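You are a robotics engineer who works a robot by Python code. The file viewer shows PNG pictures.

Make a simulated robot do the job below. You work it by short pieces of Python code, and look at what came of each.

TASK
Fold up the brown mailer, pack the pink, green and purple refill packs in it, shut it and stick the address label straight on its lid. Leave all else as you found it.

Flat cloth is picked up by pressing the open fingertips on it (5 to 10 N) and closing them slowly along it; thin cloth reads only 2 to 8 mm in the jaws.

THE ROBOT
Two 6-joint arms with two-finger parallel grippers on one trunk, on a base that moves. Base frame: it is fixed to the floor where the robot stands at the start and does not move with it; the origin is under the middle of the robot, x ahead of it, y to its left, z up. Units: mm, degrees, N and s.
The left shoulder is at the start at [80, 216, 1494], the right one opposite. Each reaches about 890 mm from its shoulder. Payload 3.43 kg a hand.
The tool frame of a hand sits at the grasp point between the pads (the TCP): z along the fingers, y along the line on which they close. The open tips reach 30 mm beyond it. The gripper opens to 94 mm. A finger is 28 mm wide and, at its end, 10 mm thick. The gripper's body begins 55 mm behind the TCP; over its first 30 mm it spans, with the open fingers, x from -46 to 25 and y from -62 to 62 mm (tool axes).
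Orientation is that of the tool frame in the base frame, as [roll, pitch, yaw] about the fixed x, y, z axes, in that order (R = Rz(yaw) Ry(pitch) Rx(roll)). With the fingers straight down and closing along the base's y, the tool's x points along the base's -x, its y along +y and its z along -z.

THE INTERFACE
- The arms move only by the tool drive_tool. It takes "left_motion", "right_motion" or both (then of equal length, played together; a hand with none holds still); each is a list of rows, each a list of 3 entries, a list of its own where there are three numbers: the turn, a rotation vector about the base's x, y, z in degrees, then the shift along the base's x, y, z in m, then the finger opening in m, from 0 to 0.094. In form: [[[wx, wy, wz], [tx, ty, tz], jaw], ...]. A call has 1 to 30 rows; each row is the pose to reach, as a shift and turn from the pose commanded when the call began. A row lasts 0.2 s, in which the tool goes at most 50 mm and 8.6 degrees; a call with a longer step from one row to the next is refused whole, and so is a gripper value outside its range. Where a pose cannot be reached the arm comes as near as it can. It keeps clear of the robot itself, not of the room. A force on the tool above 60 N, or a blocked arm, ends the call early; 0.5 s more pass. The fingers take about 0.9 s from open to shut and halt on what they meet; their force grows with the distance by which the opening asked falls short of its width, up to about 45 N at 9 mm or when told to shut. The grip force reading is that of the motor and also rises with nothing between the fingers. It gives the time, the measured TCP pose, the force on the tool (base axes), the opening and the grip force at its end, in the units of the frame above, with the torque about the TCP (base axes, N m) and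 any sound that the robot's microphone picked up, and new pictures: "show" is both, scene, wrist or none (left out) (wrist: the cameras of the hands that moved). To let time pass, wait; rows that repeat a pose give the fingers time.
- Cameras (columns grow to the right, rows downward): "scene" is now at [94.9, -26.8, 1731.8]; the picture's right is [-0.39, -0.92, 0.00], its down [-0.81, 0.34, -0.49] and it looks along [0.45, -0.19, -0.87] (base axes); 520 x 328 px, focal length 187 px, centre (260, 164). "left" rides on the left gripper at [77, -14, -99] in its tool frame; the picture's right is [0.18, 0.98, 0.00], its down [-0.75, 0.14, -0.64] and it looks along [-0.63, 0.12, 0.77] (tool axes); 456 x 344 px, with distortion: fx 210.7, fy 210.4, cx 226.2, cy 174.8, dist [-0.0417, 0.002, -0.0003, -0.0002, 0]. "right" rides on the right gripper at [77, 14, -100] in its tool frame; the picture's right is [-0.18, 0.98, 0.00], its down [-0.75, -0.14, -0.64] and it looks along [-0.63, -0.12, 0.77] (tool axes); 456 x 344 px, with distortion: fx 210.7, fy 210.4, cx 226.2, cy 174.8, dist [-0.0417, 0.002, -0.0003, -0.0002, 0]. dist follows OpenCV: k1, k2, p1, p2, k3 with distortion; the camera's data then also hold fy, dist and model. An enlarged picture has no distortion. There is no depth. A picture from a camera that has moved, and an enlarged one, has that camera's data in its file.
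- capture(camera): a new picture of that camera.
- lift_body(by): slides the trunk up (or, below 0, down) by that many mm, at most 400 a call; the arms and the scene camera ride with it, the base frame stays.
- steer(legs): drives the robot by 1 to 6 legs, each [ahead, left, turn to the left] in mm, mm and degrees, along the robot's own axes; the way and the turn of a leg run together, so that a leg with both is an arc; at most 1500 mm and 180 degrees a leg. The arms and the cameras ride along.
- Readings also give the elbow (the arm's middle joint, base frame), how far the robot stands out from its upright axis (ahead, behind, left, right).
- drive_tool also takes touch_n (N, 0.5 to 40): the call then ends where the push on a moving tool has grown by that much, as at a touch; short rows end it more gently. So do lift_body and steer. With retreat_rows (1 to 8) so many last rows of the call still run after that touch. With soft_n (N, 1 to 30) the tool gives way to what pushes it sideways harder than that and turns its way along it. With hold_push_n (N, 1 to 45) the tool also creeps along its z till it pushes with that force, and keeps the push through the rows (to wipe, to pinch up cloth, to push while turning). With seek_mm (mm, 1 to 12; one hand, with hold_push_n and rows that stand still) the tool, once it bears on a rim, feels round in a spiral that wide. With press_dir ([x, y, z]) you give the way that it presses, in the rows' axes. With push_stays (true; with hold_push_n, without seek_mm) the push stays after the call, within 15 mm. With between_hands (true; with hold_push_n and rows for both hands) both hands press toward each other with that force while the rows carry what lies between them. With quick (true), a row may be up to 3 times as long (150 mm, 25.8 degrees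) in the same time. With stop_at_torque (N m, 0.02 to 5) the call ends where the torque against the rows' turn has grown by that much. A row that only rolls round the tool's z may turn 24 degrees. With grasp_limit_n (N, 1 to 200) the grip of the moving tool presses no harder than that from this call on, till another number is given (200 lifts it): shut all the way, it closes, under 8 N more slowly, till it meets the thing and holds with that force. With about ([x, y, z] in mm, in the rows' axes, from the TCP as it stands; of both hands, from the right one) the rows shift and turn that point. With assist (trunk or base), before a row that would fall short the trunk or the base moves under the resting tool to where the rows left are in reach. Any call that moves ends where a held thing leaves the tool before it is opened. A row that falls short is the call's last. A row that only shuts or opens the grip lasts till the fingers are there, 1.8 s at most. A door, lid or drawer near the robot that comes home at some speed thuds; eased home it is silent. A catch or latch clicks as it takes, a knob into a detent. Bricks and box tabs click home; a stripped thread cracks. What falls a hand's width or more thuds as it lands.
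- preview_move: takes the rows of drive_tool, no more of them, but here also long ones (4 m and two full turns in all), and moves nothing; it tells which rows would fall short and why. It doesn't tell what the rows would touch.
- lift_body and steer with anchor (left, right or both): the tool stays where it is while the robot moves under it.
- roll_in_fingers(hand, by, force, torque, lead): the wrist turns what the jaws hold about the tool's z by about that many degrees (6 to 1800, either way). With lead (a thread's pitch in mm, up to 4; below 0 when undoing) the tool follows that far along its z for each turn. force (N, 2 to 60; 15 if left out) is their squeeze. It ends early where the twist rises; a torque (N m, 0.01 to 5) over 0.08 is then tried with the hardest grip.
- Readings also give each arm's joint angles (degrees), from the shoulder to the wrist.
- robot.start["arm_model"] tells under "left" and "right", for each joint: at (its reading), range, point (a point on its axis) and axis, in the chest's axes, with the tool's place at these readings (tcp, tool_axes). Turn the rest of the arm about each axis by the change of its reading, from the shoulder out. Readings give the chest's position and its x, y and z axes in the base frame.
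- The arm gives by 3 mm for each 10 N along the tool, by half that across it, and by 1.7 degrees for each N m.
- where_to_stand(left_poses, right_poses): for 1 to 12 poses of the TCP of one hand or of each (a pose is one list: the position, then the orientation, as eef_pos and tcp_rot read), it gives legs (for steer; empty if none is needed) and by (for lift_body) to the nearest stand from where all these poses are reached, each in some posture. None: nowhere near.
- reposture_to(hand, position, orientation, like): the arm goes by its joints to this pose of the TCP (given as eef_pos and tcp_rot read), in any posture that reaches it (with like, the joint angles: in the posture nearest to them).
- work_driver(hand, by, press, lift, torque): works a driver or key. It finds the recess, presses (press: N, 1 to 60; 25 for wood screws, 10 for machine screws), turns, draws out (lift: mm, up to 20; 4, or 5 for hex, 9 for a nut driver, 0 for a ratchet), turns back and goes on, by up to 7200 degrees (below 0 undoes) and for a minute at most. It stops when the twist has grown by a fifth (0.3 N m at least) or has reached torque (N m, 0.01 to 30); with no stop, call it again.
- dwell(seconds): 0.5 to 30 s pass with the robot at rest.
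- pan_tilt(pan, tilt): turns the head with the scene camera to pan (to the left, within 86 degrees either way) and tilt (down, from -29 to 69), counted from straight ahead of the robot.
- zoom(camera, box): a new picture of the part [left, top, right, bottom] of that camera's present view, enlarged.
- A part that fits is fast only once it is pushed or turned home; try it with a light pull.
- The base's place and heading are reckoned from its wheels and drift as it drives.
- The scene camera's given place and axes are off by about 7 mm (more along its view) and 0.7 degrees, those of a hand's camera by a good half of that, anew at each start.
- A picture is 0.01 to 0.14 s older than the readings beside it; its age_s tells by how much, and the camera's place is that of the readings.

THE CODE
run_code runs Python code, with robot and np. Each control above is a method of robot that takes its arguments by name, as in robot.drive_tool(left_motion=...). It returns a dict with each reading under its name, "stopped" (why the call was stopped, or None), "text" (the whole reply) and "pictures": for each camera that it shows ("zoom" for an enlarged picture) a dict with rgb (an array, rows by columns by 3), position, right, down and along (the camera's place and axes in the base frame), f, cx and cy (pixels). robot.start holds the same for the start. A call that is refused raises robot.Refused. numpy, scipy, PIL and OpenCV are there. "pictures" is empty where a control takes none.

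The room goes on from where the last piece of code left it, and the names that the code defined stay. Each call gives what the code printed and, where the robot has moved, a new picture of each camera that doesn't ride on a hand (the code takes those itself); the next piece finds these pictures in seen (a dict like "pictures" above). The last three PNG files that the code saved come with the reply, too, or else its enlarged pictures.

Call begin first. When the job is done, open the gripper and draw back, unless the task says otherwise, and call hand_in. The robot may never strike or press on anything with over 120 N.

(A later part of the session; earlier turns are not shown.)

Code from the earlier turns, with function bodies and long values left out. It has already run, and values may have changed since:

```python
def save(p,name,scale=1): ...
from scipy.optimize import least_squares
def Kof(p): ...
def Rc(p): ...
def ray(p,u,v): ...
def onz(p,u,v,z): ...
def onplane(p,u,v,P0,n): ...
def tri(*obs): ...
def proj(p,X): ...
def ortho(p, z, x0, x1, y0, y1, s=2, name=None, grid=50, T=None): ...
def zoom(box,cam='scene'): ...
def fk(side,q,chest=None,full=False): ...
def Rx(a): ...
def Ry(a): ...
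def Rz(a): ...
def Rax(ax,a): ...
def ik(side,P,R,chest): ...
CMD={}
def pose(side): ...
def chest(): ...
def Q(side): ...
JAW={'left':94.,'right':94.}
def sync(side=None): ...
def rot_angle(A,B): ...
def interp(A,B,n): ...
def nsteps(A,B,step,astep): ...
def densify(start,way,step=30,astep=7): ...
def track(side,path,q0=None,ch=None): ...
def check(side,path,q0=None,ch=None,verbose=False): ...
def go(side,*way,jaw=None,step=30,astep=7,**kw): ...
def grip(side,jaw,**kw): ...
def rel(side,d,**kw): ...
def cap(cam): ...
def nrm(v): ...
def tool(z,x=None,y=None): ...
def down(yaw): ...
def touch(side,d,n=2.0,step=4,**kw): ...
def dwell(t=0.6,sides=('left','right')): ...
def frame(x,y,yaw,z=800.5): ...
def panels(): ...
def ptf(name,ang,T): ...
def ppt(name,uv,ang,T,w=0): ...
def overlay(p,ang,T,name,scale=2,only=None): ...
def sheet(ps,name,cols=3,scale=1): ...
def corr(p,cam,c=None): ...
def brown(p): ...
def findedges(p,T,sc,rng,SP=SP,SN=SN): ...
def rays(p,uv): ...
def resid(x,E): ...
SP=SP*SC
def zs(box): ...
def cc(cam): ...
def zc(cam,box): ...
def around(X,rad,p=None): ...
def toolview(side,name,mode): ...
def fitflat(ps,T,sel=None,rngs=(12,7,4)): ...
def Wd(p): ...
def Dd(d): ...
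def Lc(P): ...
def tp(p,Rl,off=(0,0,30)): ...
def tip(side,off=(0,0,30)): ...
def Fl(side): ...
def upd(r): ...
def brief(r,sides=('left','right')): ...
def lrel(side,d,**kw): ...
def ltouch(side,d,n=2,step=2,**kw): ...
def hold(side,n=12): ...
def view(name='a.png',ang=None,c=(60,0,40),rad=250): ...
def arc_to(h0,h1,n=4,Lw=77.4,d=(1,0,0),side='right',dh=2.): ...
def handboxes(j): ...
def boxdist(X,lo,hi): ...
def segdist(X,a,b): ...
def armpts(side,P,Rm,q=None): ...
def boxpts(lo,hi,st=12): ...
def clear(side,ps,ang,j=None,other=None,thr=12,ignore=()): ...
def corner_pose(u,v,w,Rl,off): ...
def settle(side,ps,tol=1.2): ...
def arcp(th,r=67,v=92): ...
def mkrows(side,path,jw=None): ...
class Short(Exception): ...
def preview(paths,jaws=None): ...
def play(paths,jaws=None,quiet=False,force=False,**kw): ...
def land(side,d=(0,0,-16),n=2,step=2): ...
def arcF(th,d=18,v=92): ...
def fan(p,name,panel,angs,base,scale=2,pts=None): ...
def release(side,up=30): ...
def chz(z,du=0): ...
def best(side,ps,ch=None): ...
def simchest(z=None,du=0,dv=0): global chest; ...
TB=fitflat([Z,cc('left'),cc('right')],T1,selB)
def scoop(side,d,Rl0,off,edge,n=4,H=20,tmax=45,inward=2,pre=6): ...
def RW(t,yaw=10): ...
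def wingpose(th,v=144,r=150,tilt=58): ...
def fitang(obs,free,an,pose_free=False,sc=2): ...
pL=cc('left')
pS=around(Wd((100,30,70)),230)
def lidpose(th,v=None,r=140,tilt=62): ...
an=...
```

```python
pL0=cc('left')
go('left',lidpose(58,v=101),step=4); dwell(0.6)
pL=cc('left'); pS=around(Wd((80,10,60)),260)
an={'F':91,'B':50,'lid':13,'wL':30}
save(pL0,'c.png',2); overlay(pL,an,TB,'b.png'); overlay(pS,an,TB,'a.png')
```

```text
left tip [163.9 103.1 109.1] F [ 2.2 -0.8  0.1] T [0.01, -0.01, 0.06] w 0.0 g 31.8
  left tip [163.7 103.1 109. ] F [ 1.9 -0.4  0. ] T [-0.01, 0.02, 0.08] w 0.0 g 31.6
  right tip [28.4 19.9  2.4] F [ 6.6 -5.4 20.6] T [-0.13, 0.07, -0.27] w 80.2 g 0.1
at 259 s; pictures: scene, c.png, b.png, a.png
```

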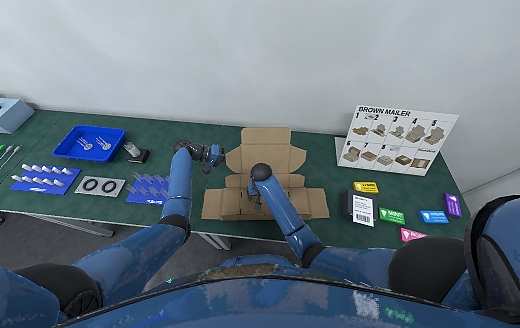

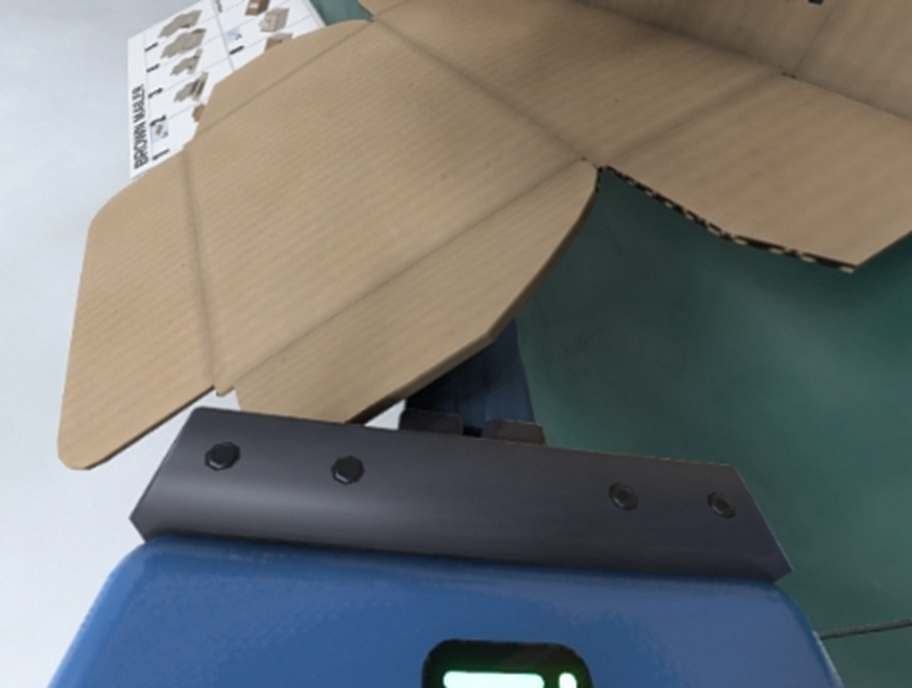

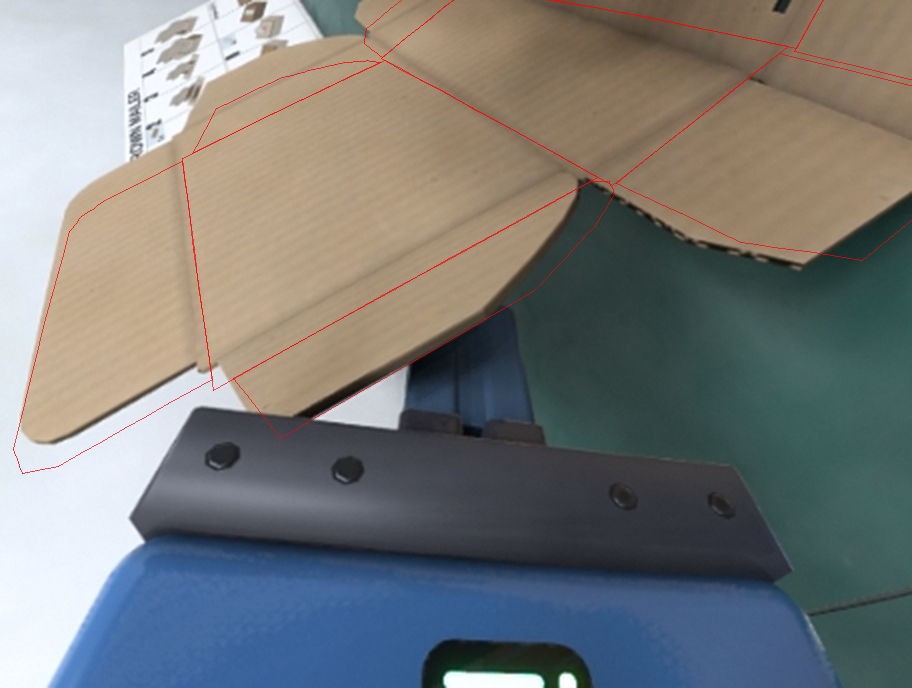

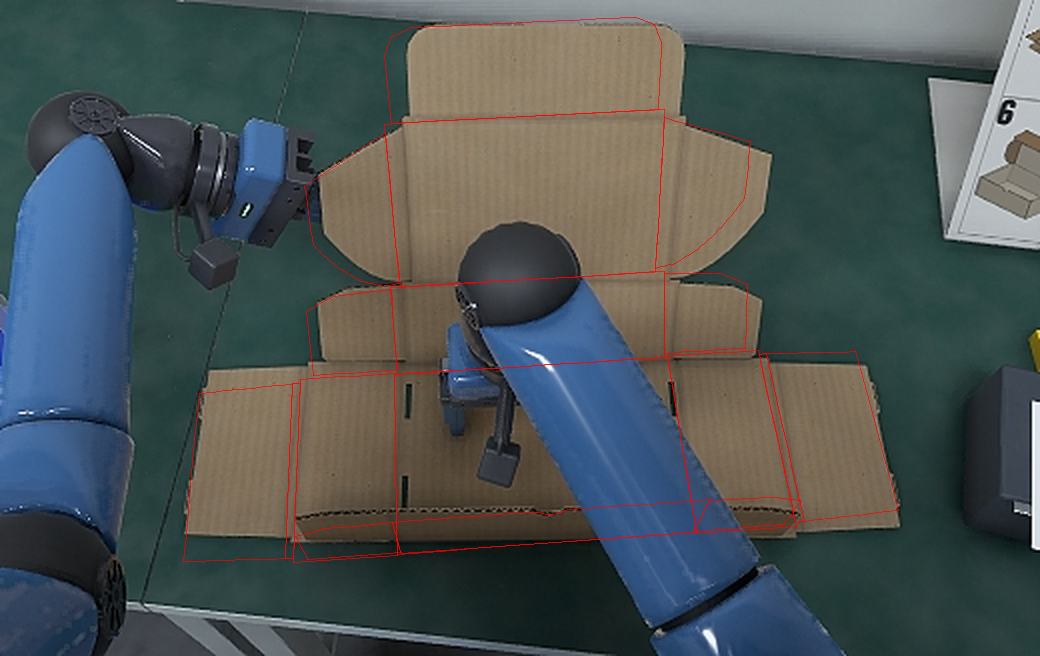

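```python
a,T1=fitang([(pS,(209,371),'iL',(68,275)),(pS,(189,534),'iL',(-68,275)),(pS,(867,365),'iR',(68,-275)),(pS,(899,527),'iR',(-68,-275)),(pS,(403,124),'lid',(296.8,104.5)),(pS,(685,117),'lid',(296.8,-104.5)),(pS,(771,155),'wR',(266,-172.6)),(pS,(319,176),'wL',(266,172.6)),(pL,(200,372),'lid',(296.8,104.5)),(pL,(590,180),'B',(151.4,111.9)),(pL,(802,267),'eBL',(135,181.4)),(pL,(484,308),'wL',(216,172.6))],['B','lid','wL'],an,True)
selS=(np.abs(SP[:,0])<75)&(np.abs(SP[:,1])>195)
TB=fitflat([pS],T1,selS,rngs=(6,4))
def lidpose(th,v=None,r=140,tilt=62):
    v=np.interp(th,[60,85],[103,93]) if v is None else v
    Rl=RW(tilt,np.interp(th,[10,30],[6,0])); c,s=np.cos(np.radians(th)),np.sin(np.radians(th))
    return tp((74+r*c+s,v,1+r*s-c),Rl,(14,-10.5,30))
for B,lid in[(50,13),(60,13),(72,13),(85,13),(100,15),(125,15)]:
    an={'F':91,'B':B,'lid':lid,'wL':30}; X=Lc(ppt('lid',[(214,95)],an,TB)[0]); th=np.degrees(np.arctan2(X[2]-1,X[0]-74))
    ps=lidpose(th); print(B,round(th),best('left',ps),clear('left',ps,an,0,thr=8))
print(tip('left',(14,-10.5,30)))
```

```text
{'F': 91.0, 'B': 55.8, 'lid': 6.4, 'wL': 27.2} d [ 1.6 -2.1 -3.4] res [2, 6, 2, 3, 7, 2, 3, 3, 2, 7, 1, 2]
fit [653.36, -2.81, 13.26] [62] 0.22
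50 56 (20, [3, 25, 0, 64, 62, -95, -4]) {'f+/lid': 6.4, 'f-/lid': 1.2, 'f+/wL': 6.4, 'f-/wL': 1.1, 'F-/wL': 5.1, 'body/wL': 1.6}
60 66 (18, [3, 21, 0, 73, 62, -97, 0]) {'f+/lid': 4.1, 'f-/lid': 0.5, 'f+/wL': 4.1, 'f-/wL': 0.5, 'F-/wL': 6.4, 'body/wL': 4.7}
72 78 (16, [3, 16, 0, 81, 63, -99, 4]) {'f+/lid': 1.7, 'f-/lid': 0.7, 'f+/wL': 1.7, 'f-/wL': 0.7, 'F-/wL': 7.0}
85 91 (15, [3, 11, 0, 89, 63, -100, 6]) {'f+/lid': -1.1, 'f-/lid': 0.5, 'f+/wL': -1.1, 'f-/wL': 0.5}
100 107 (14, [3, 4, 0, 96, 63, -101, 6]) {'f+/lid': -4.3, 'f-/lid': -0.8, 'f+/wL': -4.3, 'f-/wL': -0.8}
125 132 (15, [4, -4, 0, 100, 63, -100, 2]) {'f+/lid': -4.8, 'f-/lid': -2.0, 'f+/wL': -4.8, 'f-/wL': -1.8}
[139.3 108.8 118.3]
at 259 s; pictures: none, as the robot has not moved
```

```python
for a,b in[(61,70),(70,82)]:
    play({'left':densify(CMD['left'],[lidpose(t) for t in np.linspace(a,b,4)],step=8)},quiet=True); print(b,end=''); dwell(0.6,['left'])
    assert np.linalg.norm(Fl('left'))<6
pS0=around(Wd((80,10,90)),260); overlay(pS0,{'F':91,'B':78,'lid':8,'wL':27},TB,'c.png')
play({'left':densify(CMD['left'],[lidpose(t,v=107) for t in np.linspace(75,38,8)],step=10)},quiet=True); dwell(0.6)
pL=cc('left'); pS=around(Wd((80,10,60)),260)
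an={'F':91,'B':45,'lid':0,'wL':27}
overlay(pL,an,TB,'b.png'); overlay(pS,an,TB,'a.png')
for hu,hv,tl in[(-5,-165,35),(-5,-150,45),(-5,-175,30)]:
    hp=tp((hu,hv,2),Rx(tl)@down(0),(0,-10.5,30)); print('hold',hu,hv,tl,best('right',hp))
    for B in(100,115,127): print('  ',B,clear('right',hp,{'F':91,'B':B,'lid':10},0,thr=15))
```

```text
70  left tip [136.7 105.6 121.8] F [ 1.5  9.6 -2.9] T [-0.12, -0.1, -0.04] w 0.0 g 30.6
Traceback (most recent call last):
  File "code46", line 4, in <module>
    assert np.linalg.norm(Fl('left'))<6
           ^^^^^^^^^^^^^^^^^^^^^^^^^^^^
AssertionError
at 261 s; pictures: scene
```

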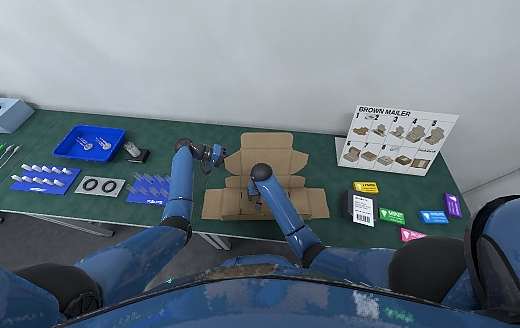

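```python
dwell(0.6); print(tip('left',(14,-10.5,30)))
pL=cc('left'); pS=around(Wd((130,120,120)),110); pR=cc('right')
an={'F':91,'B':65,'lid':8,'wL':27}
overlay(pL,an,TB,'b.png'); overlay(pS,an,TB,'a.png'); save(pR,'c.png',2)
```

```text
left tip [137.4 105.  121.8] F [ 1.4 10.1 -2.4] T [-0.11, -0.14, -0.02] w 0.0 g 31.8
  right tip [22.8 23.3  2.4] F [ 6.8 -8.2 21.1] T [-0.09, 0.06, -0.23] w 80.2 g 0.0
[123.3 100.2 131.1]
at 261 s; pictures: scene, b.png, a.png, c.png
```

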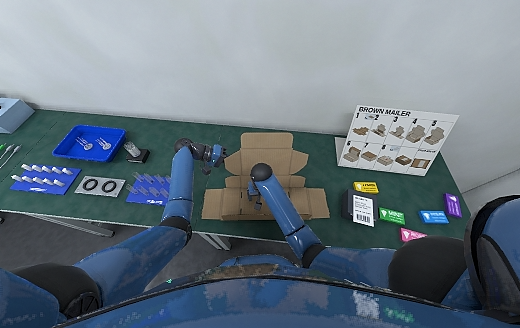

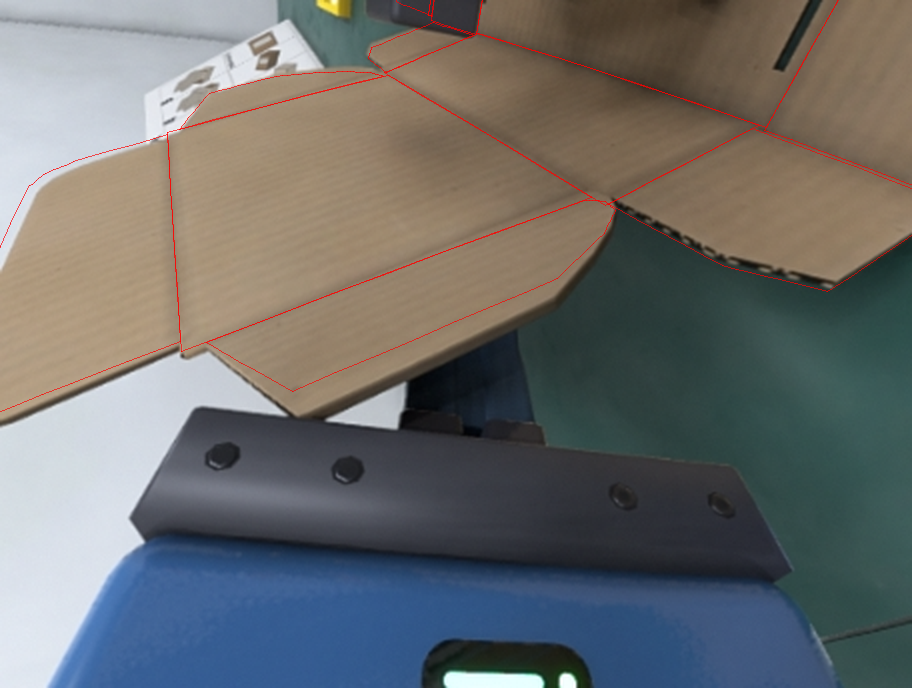

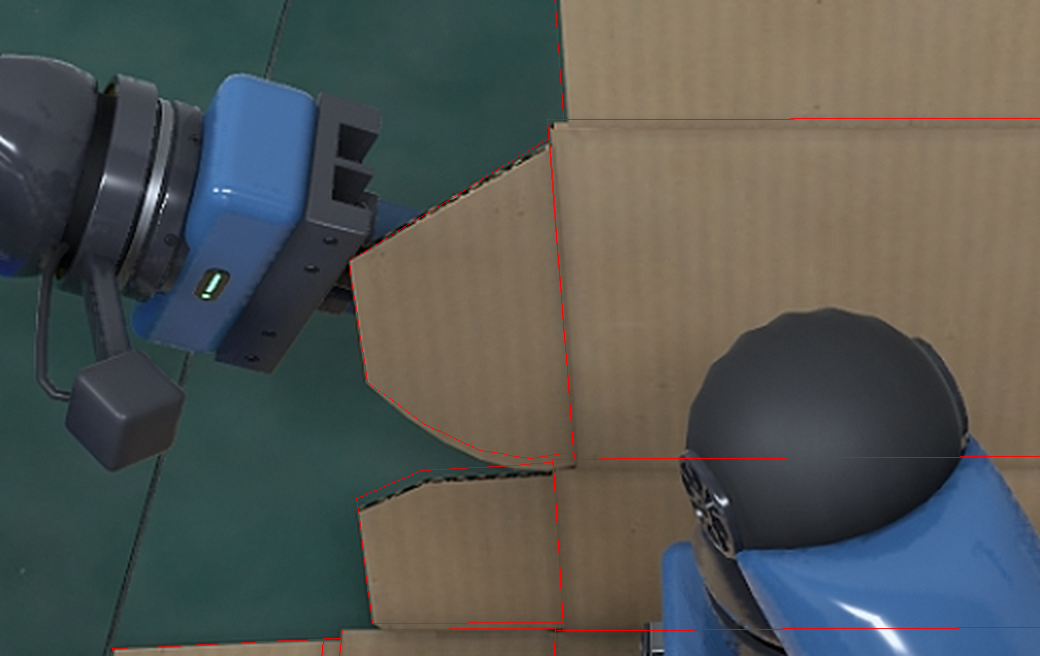

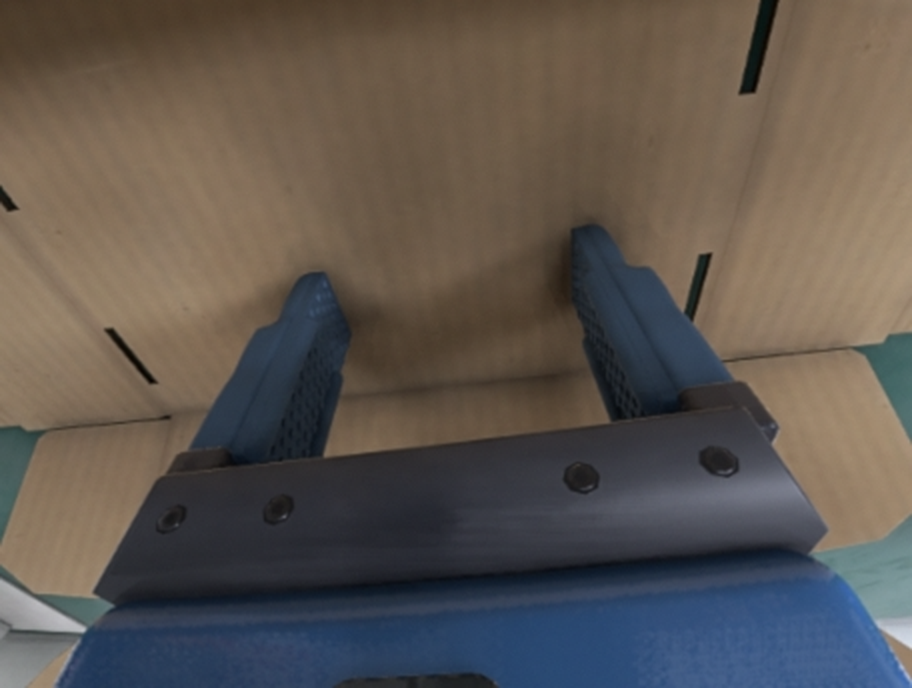

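```python
def lidpose(th,v=113,r=140,tilt=62):
    Rl=RW(tilt,0); c,s=np.cos(np.radians(th)),np.sin(np.radians(th))
    return tp((74+r*c+s,v,1+r*s-c),Rl,(14,-10.5,30))
go('left',lidpose(70),step=4); 
play({'left':densify(CMD['left'],[lidpose(t) for t in np.linspace(72,84,4)],step=8)},quiet=True); dwell(0.6,['left'])
assert np.linalg.norm(Fl('left'))<6
pS0=around(Wd((80,10,90)),260); overlay(pS0,{'F':91,'B':78,'lid':8,'wL':27},TB,'c.png')
play({'left':densify(CMD['left'],[lidpose(t) for t in np.linspace(78,40,8)],step=10)},quiet=True); dwell(0.6)
pL=cc('left'); pS=around(Wd((80,10,60)),260)
an={'F':91,'B':45,'lid':0,'wL':27}
overlay(pL,an,TB,'b.png'); overlay(pS,an,TB,'a.png')
for hu,hv,tl in[(-5,-165,35),(-5,-150,45),(-5,-175,30)]:
    hp=tp((hu,hv,2),Rx(tl)@down(0),(0,-10.5,30)); print('hold',hu,hv,tl,best('right',hp))
    for B in(100,115,127): print('  ',B,clear('right',hp,{'F':91,'B':B,'lid':10},0,thr=15))
```

```text
left tip [136.7 114.8 122.8] F [ 1.   1.7 -2.7] T [0.09, -0.05, 0.02] w 0.0 g 31.4
  left tip [103.2 117.  131.3] F [1.6 1.  1.4] T [-0.01, 0.01, 0.01] w 0.0 g 31.1
  left tip [195.4 117.9  79.7] F [0.  0.4 0. ] T [0.03, 0.03, 0.03] w 0.0 g 31.6
  right tip [22.5 23.5  2.4] F [ 6.5 -4.4 20.2] T [-0.11, 0.06, -0.22] w 80.2 g 0.2
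hold -5 -165 35 (8, [25, -5, 0, 100, 34, -107, -15])
   100 {'f+/oR': 7.0, 'f-/oR': 2.1}
   115 {'f+/oR': 7.0, 'f-/oR': 2.1, 'body/wR': 5.3}
   127 {'f+/oR': 7.0, 'f-/oR': 2.1, 'body/wR': -4.5}
hold -5 -150 45 (7, [28, -3, 0, 94, 42, -108, -18])
   100 {'f+/oR': 8.7, 'f-/oR': 1.3}
   115 {'f+/oR': 8.7, 'f-/oR': 1.3, 'body/wR': 9.7}
   127 {'f+/oR': 8.7, 'f-/oR': 1.3, 'body/wR': -0.4}
hold -5 -175 30 (9, [24, -5, 0, 102, 29, -106, -15])
   100 {'f+/oR': 6.9, 'f-/oR': 1.0}
   115 {'f+/oR': 6.9, 'f-/oR': 1.0, 'body/wR': 4.6}
   127 {'f+/oR': 6.9, 'f-/oR': 1.0, 'body/wR': -3.9}
at 270 s; pictures: scene, c.png, b.png, a.png
```

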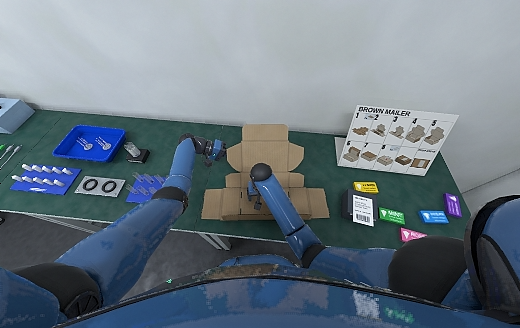

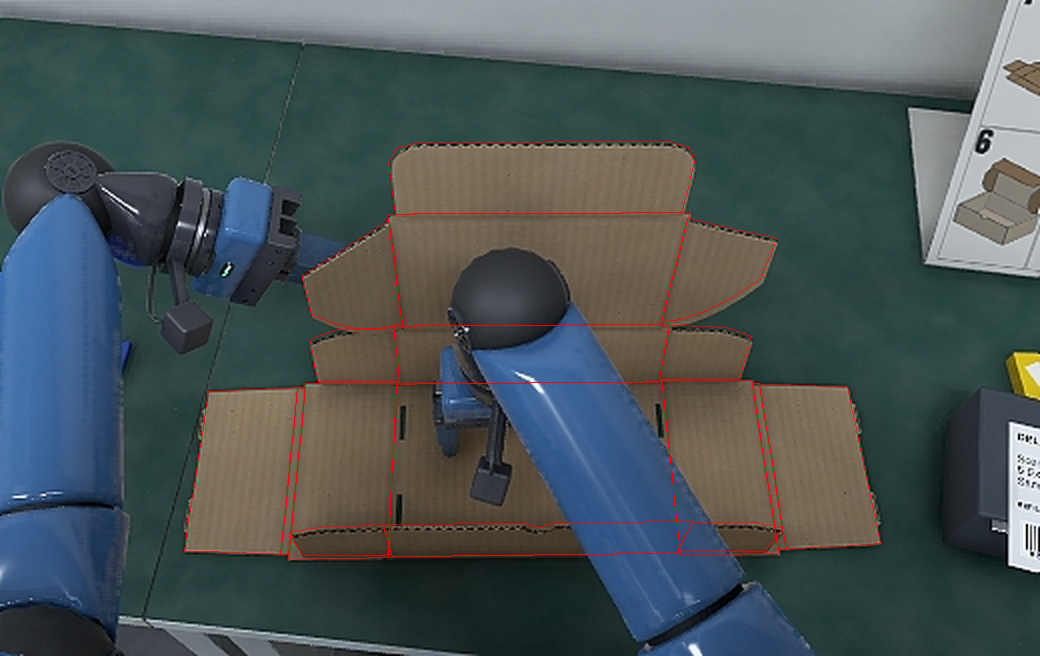

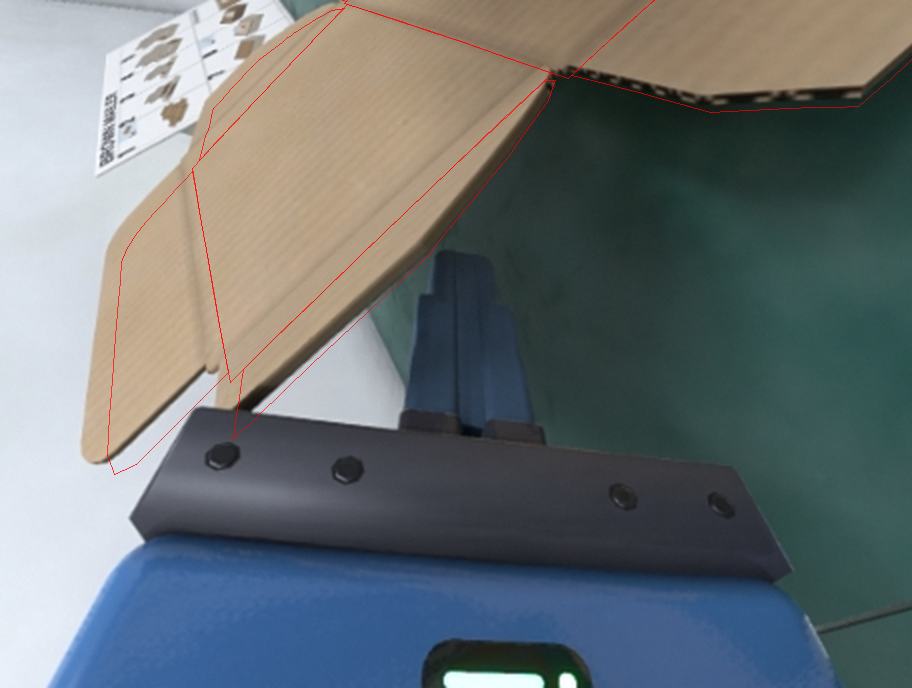

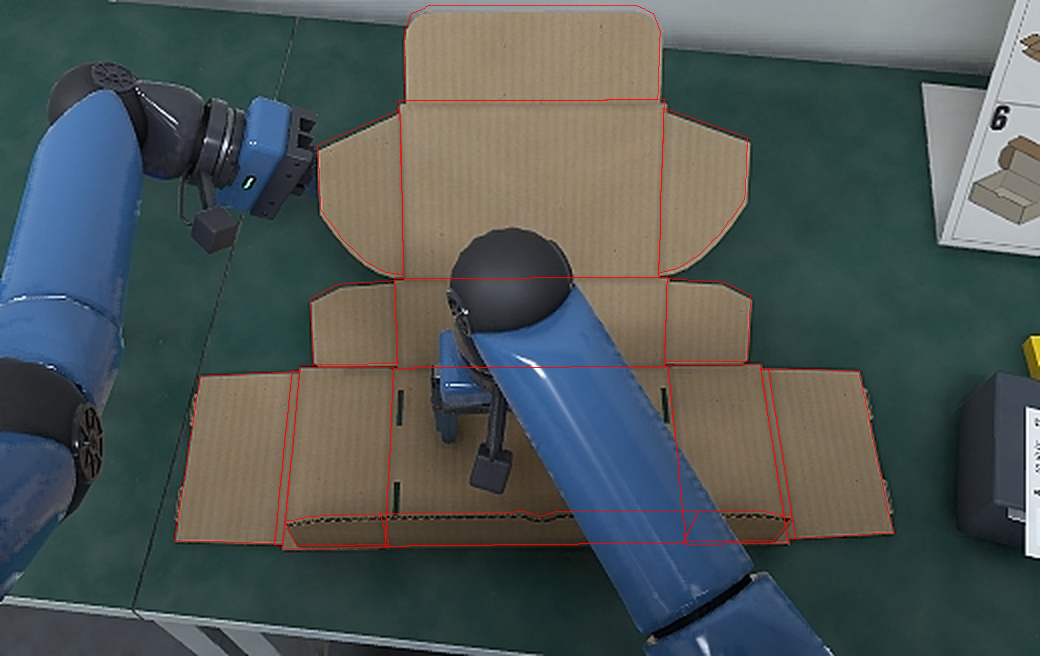

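```python
ANG={'F':90,'B':47,'lid':1,'wL':27}
def hold(side,n=12,d=(0,0,-1)):
    r=play({side:[CMD[side]]*7},hold_push_n=n,push_stays=True,press_dir=Dd(d).tolist())
def pathclear(side,path,ang,j=None,other=None,thr=6,ignore=()):
    worst={}
    for ps in path:
        for k,d in clear(side,ps,ang,j,other,thr,ignore).items(): worst[k]=min(worst.get(k,99),d)
    return worst
def oth(side):
    o='left' if side=='right' else 'right'; return (o,pose(o),JAW[o])
def sgo(side,*way,jaw=None,ang=None,thr=5,allow=(),step=25,**kw):
    path=densify(CMD[side],way,step,7); fine=densify(CMD[side],way,10,7)
    w=pathclear(side,fine[1:] or fine,ANG if ang is None else ang,max(JAW[side],jaw or 0),oth(side),thr+3)
    bad={k:d for k,d in w.items() if d<thr and not any(a in k for a in allow)}
    if bad: raise Short(f'clearance {bad}')
    return play({side:path},{side:jaw} if jaw is not None else None,**kw)
release('right',30)
offH=(0,-10.5,30); RH=Rx(38)@down(0)
print(clear('right',tp((-5,-180,2),RH,offH),{'F':91,'B':127,'lid':10},0,thr=15))
grip('right',0,quiet=True)
sgo('right',tp((10,-80,40),down(0)),tp((-5,-150,40),Rx(20)@down(0),offH),tp((-5,-180,10),RH,offH))
land('right'); hold('right',28)
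pS=around(Wd((80,10,60)),260); TB=fitflat([pS],TB,selS,rngs=(6,4)); overlay(pS,ANG,TB,'a.png')
```

```text
right tip [18.7 22.8 22.8] F [ 0.6  0.2 -0.4] T [0.0, 0.01, 0.02] w 80.3 g 0.1
{'f+/oR': 8.0, 'f-/oR': 1.3, 'f-/sR': 10.7, 'body/wR': 13.3}
  right tip [  -4.5 -171.3   16.2] F [-0.6 -0.5 -0.7] T [-0.01, 0.0, 0.01] w 0.0 g 34.9
  right tip [  -4.9 -171.4    8.2] F [-0.8 -0.5  1.8] T [0.02, 0.05, 0.02] w 0.0 g 35.3
  STOPPED: stopped in row 6 (right hand): the force on the tool changed by as much as was asked; the commanded pose now l
  right tip [  -5.1 -171.7    5.3] F [-1.4  0.6 21.1] T [0.4, 0.12, 0.0] w 0.0 g 34.2
fit [652.68, -2.9, 13.32] [35] 0.21
at 278 s; pictures: scene, a.png
```

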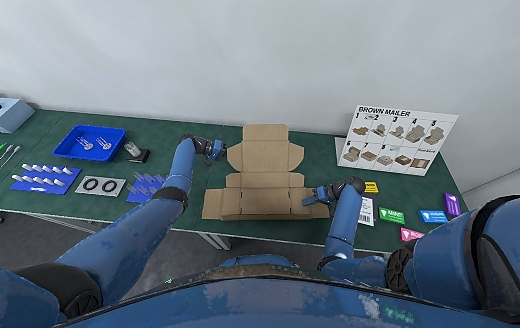

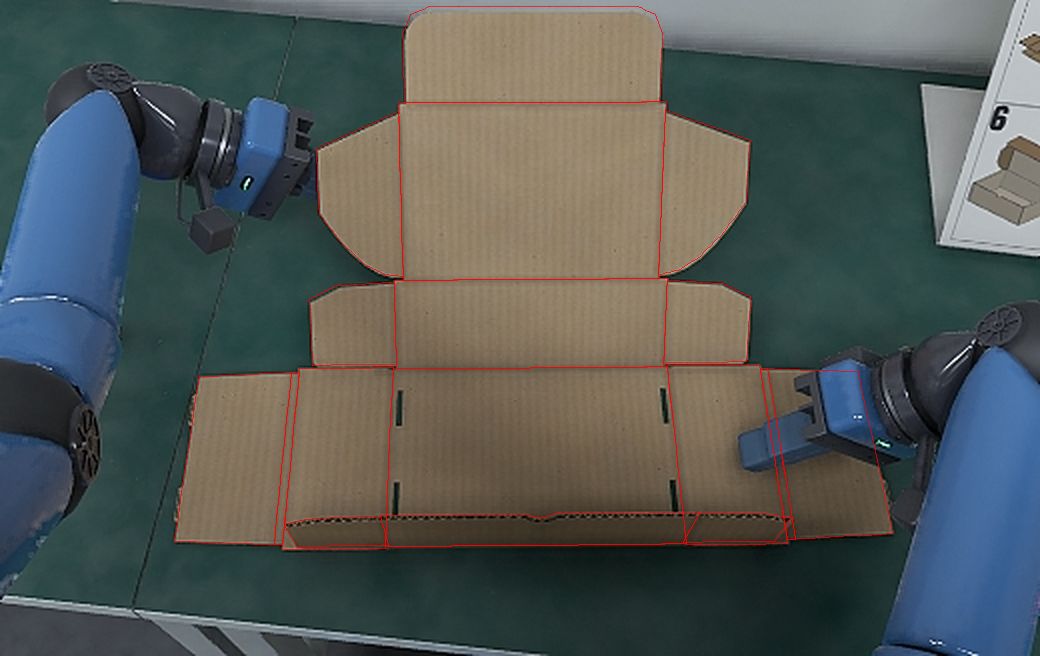

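```python
for a,b in[(45,70),(70,90),(90,108),(108,123)]:
    play({'left':densify(CMD['left'],[lidpose(t) for t in np.linspace(a,b,5)],step=10)},quiet=True); print(b,end=''); dwell(0.6,['left'])
    assert np.linalg.norm(Fl('left'))<6
pL0=cc('left'); overlay(pL0,{'F':90,'B':120,'lid':8,'wL':27},TB,'c.png'); pR0=cc('right')
play({'left':densify(CMD['left'],[lidpose(t) for t in np.linspace(118,76,8)],step=10)},quiet=True); dwell(0.6)
pL=cc('left'); pS=around(Wd((50,10,90)),260)
an={'F':90,'B':87,'lid':1,'wL':27}
overlay(pL,an,TB,'b.png'); overlay(pS,an,TB,'a.png')
```

```text
70  left tip [136.1 117.4 120.7] F [0.7 1.1 0.4] T [-0.01, -0.04, 0.0] w 0.0 g 31.6
90  left tip [ 86.6 118.3 131.5] F [1.2 1.9 0.8] T [-0.04, 0.01, -0.01] w 0.0 g 31.5
108  left tip [ 44.5 116.2 124.6] F [1.3 0.6 0.4] T [-0.04, 0.02, -0.02] w 0.0 g 31.6
123  left tip [ 12.6 117.1 109.6] F [1.7 0.6 0.3] T [-0.0, -0.06, 0.03] w 0.0 g 31.4
  left tip [122.5 114.1 126.6] F [-0.   0.4 -0.5] T [0.02, 0.01, 0.05] w 0.0 g 31.3
  right tip [  -4.5 -171.7    5.3] F [-2.   1.5 26.6] T [0.4, 0.05, 0.05] w 0.0 g 34.4
at 293 s; pictures: scene, c.png, b.png, a.png
```

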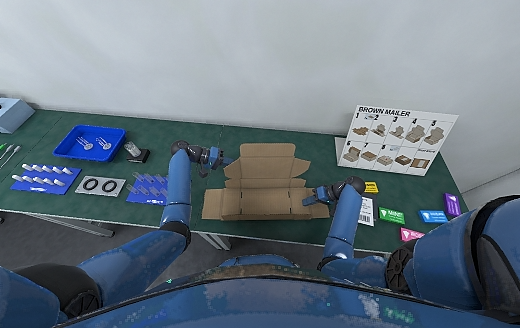

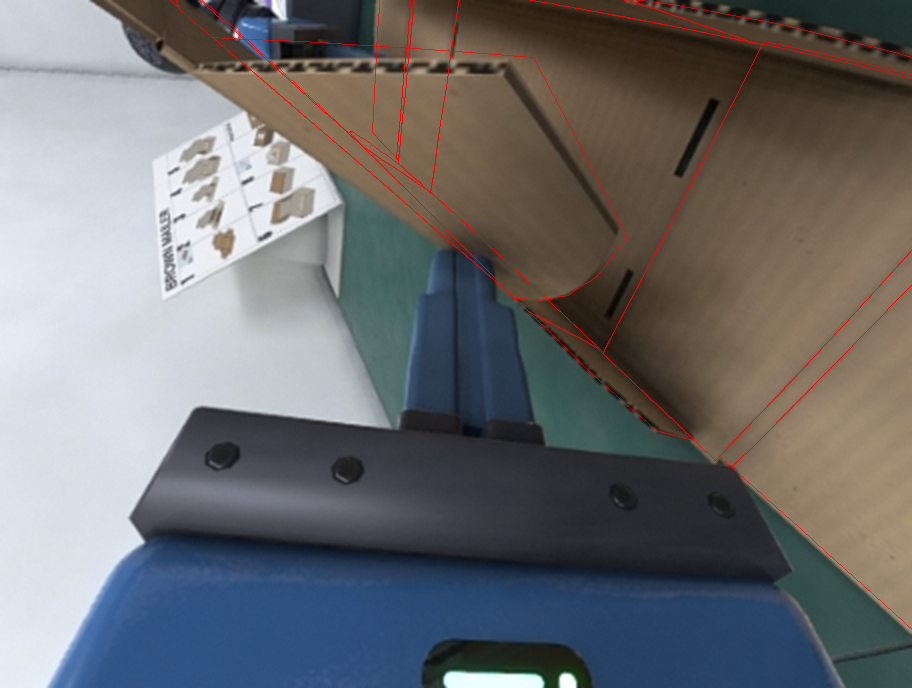

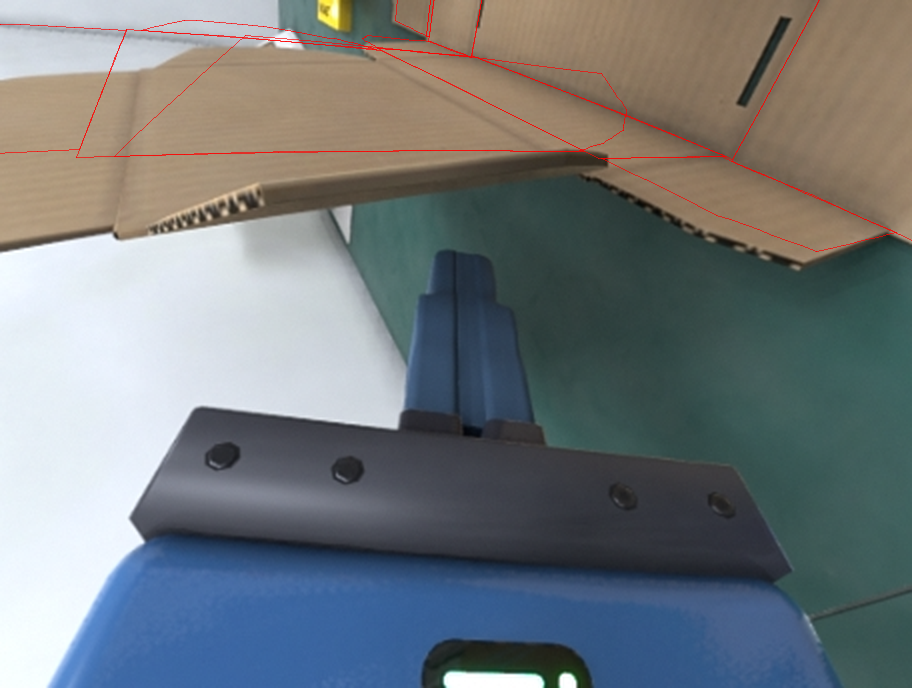

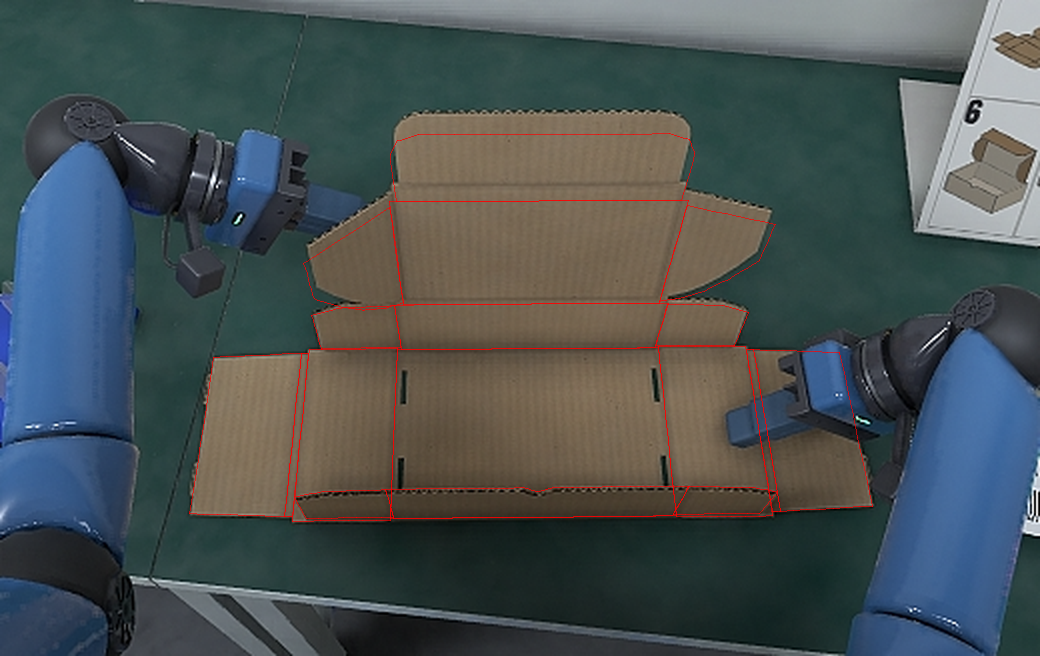

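```python
fitang([(pL,(116,238),'lid',(296.8,104.5)),(pL,(800,267),'eBL',(135,181.4)),(pS,(393,184),'lid',(296.8,104.5)),(pS,(686,183),'lid',(296.8,-104.5)),(pS,(772,210),'wR',(266,-172.6)),(pL,(262,195),'wL',(266,172.6)),(pL,(606,160),'wL',(216,172.6))],['B','lid','wL'],an)
for a,b in[(82,110),(110,131)]:
    play({'left':densify(CMD['left'],[lidpose(t) for t in np.linspace(a,b,6)],step=10)},quiet=True); print(b,end=''); dwell(1.0,['left'])
    assert np.linalg.norm(Fl('left'))<6
play({'left':densify(CMD['left'],[lidpose(t) for t in np.linspace(126,80,9)],step=10)},quiet=True); dwell(1.0)
pL=cc('left'); pS=around(Wd((50,10,90)),260); pR=cc('right')
an={'F':90,'B':90,'lid':0,'wL':25}
overlay(pL,an,TB,'b.png'); overlay(pS,an,TB,'a.png'); overlay(pR,an,TB,'c.png')
```

```text
{'F': 90.0, 'B': 81.1, 'lid': 3.6, 'wL': 25.4} d [] res [13, 5, 3, 1, 1, 2, 34]
110  left tip [ 40.3 116.2 122.3] F [0.9 0.3 0.5] T [-0.02, -0.01, -0.01] w 0.0 g 31.2
131  left tip [ -2.5 116.9  97.6] F [ 2.3  1.2 -0.1] T [-0.0, -0.05, 0.02] w 0.0 g 30.8
  left tip [113.2 115.4 129.2] F [ 0.1  0.2 -0.1] T [0.05, 0.02, 0.02] w 0.0 g 31.2
  right tip [  -4.5 -171.8    5.4] F [-2.   1.3 26.8] T [0.41, 0.08, 0.05] w 0.0 g 34.8
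at 305 s; pictures: scene, b.png, a.png, c.png
```

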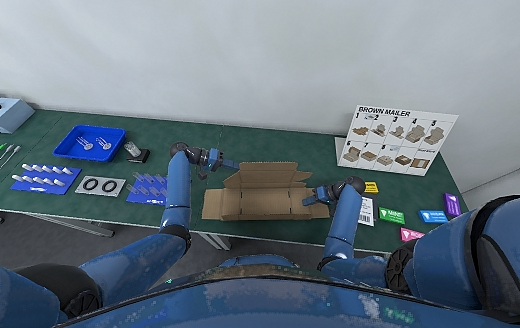

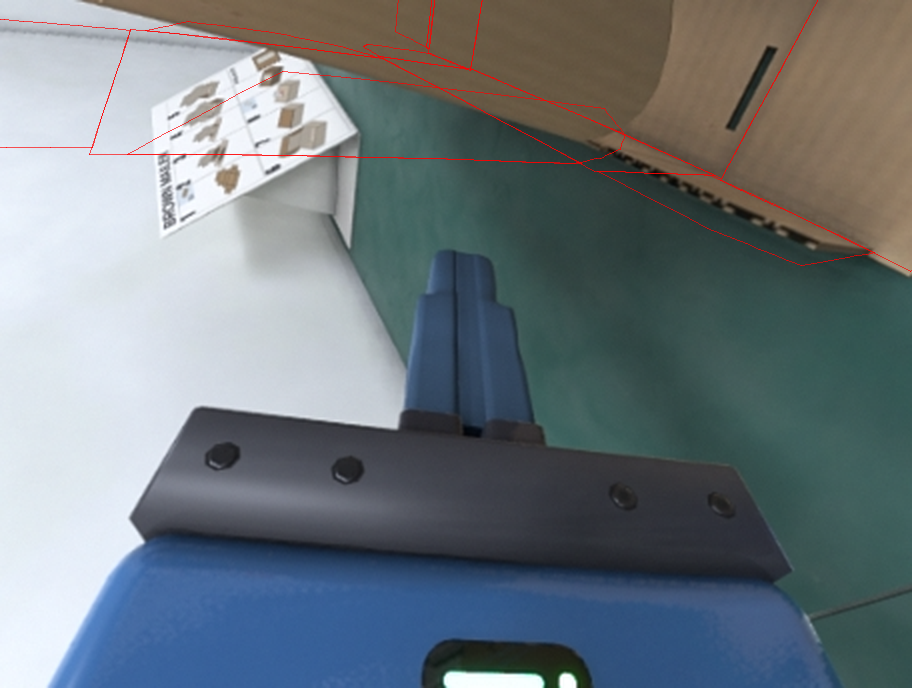

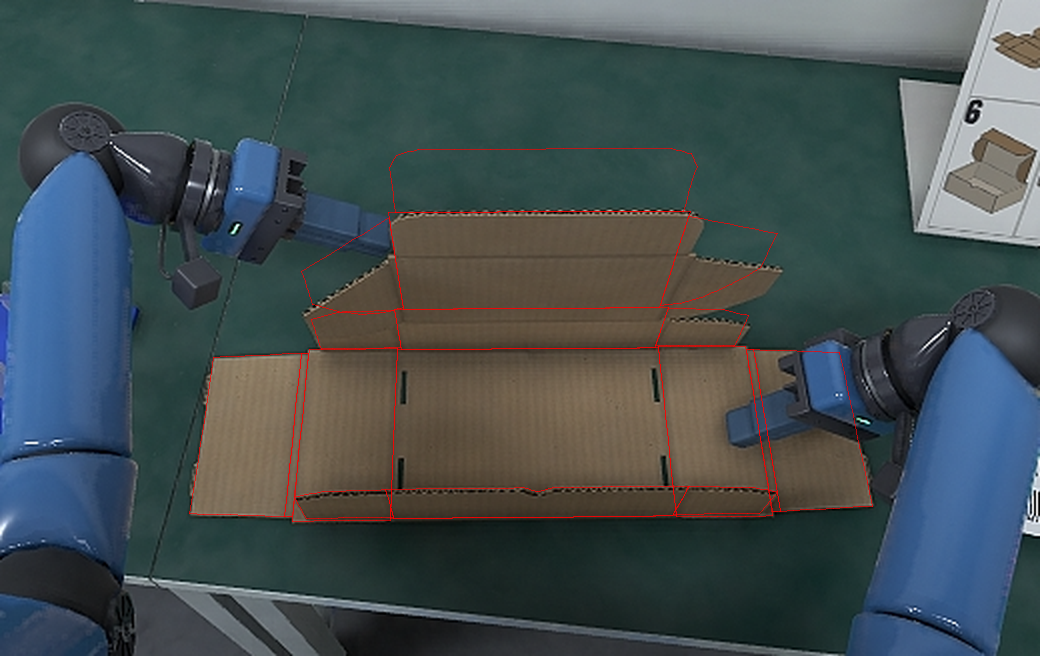

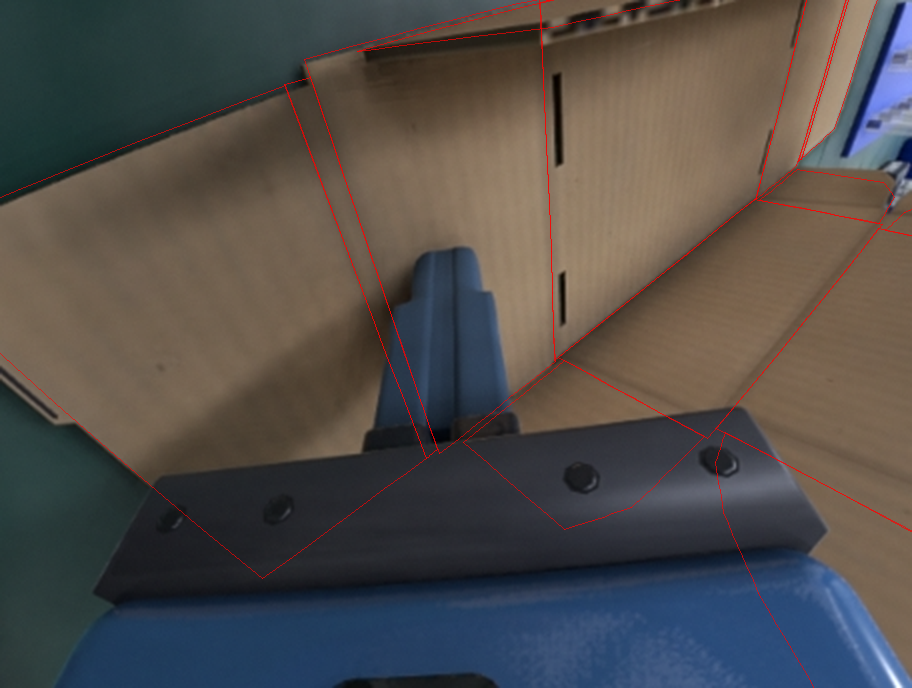

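```python
a,_=fitang([(pL,(815,246),'eBL',(135,181.4)),(pS,(390,257),'lid',(296.8,104.5)),(pS,(693,255),'lid',(296.8,-104.5)),(pS,(782,269),'wR',(266,-172.6)),(pS,(749,325),'eBR',(135,-181.4)),(pS,(304,314),'wL',(266,172.6)),(pS,(540,212),'tuck',(369.8,0)),(pL,(590,146),'B',(151.4,111.9))],['B','lid','wL','tuck'],an)
dwell(10,[])
pL=cc('left'); pS=around(Wd((50,10,90)),260)
overlay(pL,a,TB,'b.png'); overlay(pS,a,TB,'a.png')
```

```text
{'F': 90.0, 'B': 95.4, 'lid': 4.9, 'wL': 27.6, 'tuck': -1.4} d [] res [2, 4, 2, 1, 3, 3, 8, 14]
at 315 s; pictures: scene, b.png, a.png
```

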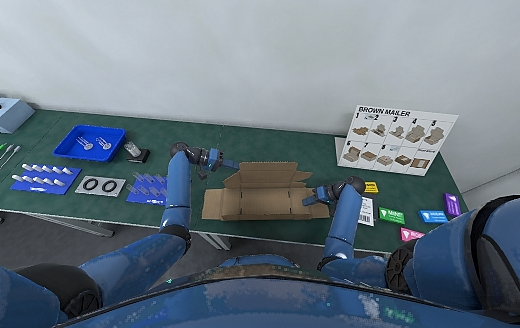

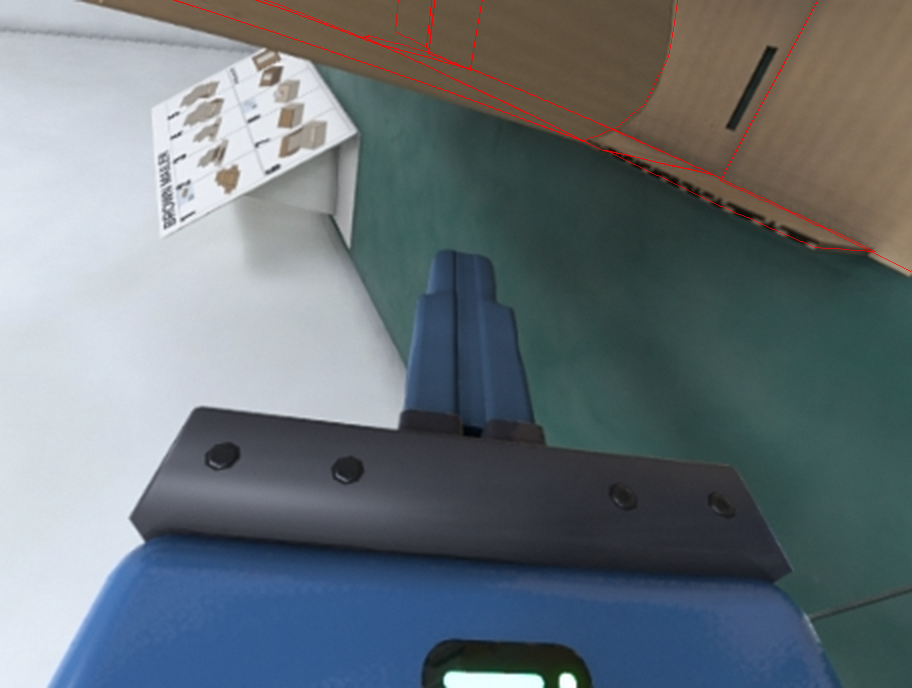

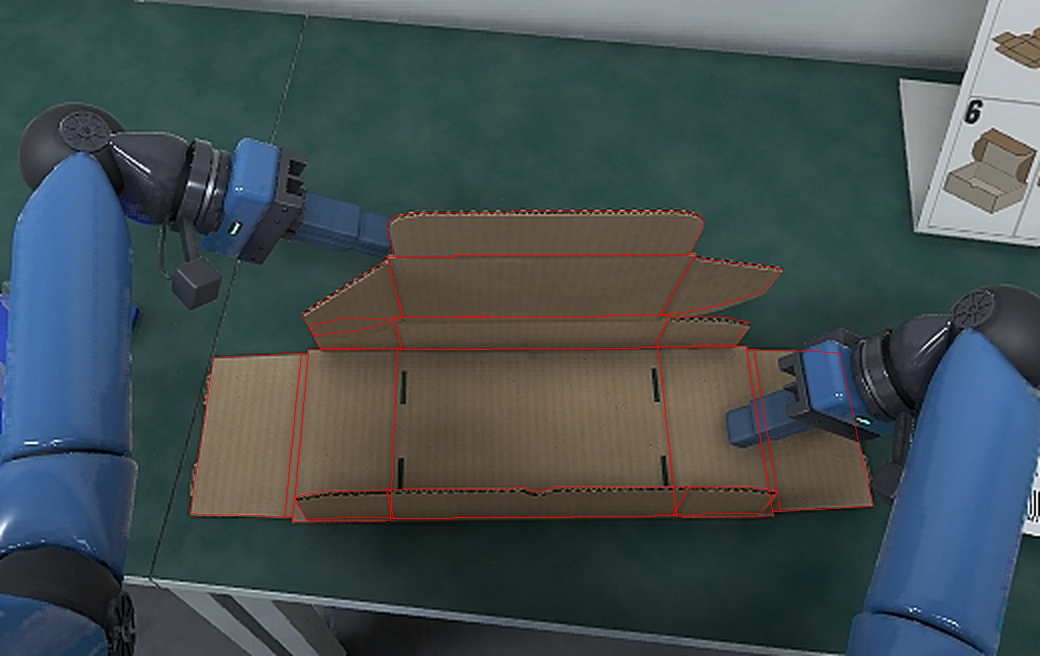

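```python
ANG={'F':90,'B':96,'lid':4,'wL':27.6}
RP=Ry(-65)@down(-90)
def pushlid(th,r=200,v=60):
    c,s=np.cos(np.radians(th)),np.sin(np.radians(th)); return tp((74+r*c,v,1+r*s),RP,(0,10.5,30))
sgo('left',tp((115,215,140),RW(55,0)),tp((0,240,160),Rz(30)@Rx(-50)@down(0)),tp((-40,190,190),Rz(-30)@Ry(-60)@down(-70)),pushlid(112,v=90),pushlid(105))
play({'left':densify(CMD['left'],[pushlid(t) for t in np.linspace(102,74,8)],step=10)},quiet=True); dwell(0.8,['left'])
play({'left':densify(CMD['left'],[pushlid(t) for t in np.linspace(77,104,8)],step=10)},quiet=True); dwell(0.8,['left'])
pL=cc('left'); pS=around(Wd((50,10,90)),260)
an={'F':90,'B':90,'lid':0,'wL':27}
overlay(pL,an,TB,'b.png'); overlay(pS,an,TB,'a.png')
```

```text
! left off by 5.9 mm 0.4 deg
  left tip [ 18.4  54.4 185.8] F [ 0.1 -0.2  0.2] T [-0.01, 0.02, 0.03] w 0.0 g 31.3
  left tip [123.8  62.7 182.6] F [-0.3  0.1  0.1] T [0.01, 0.01, -0.01] w 0.0 g 31.1
  ! left off by 5.2 mm 0.4 deg
  left tip [ 20.   64.4 183. ] F [-0.1 -0.   0. ] T [0.01, -0.03, 0.02] w 0.0 g 31.5
at 333 s; pictures: scene, b.png, a.png
```

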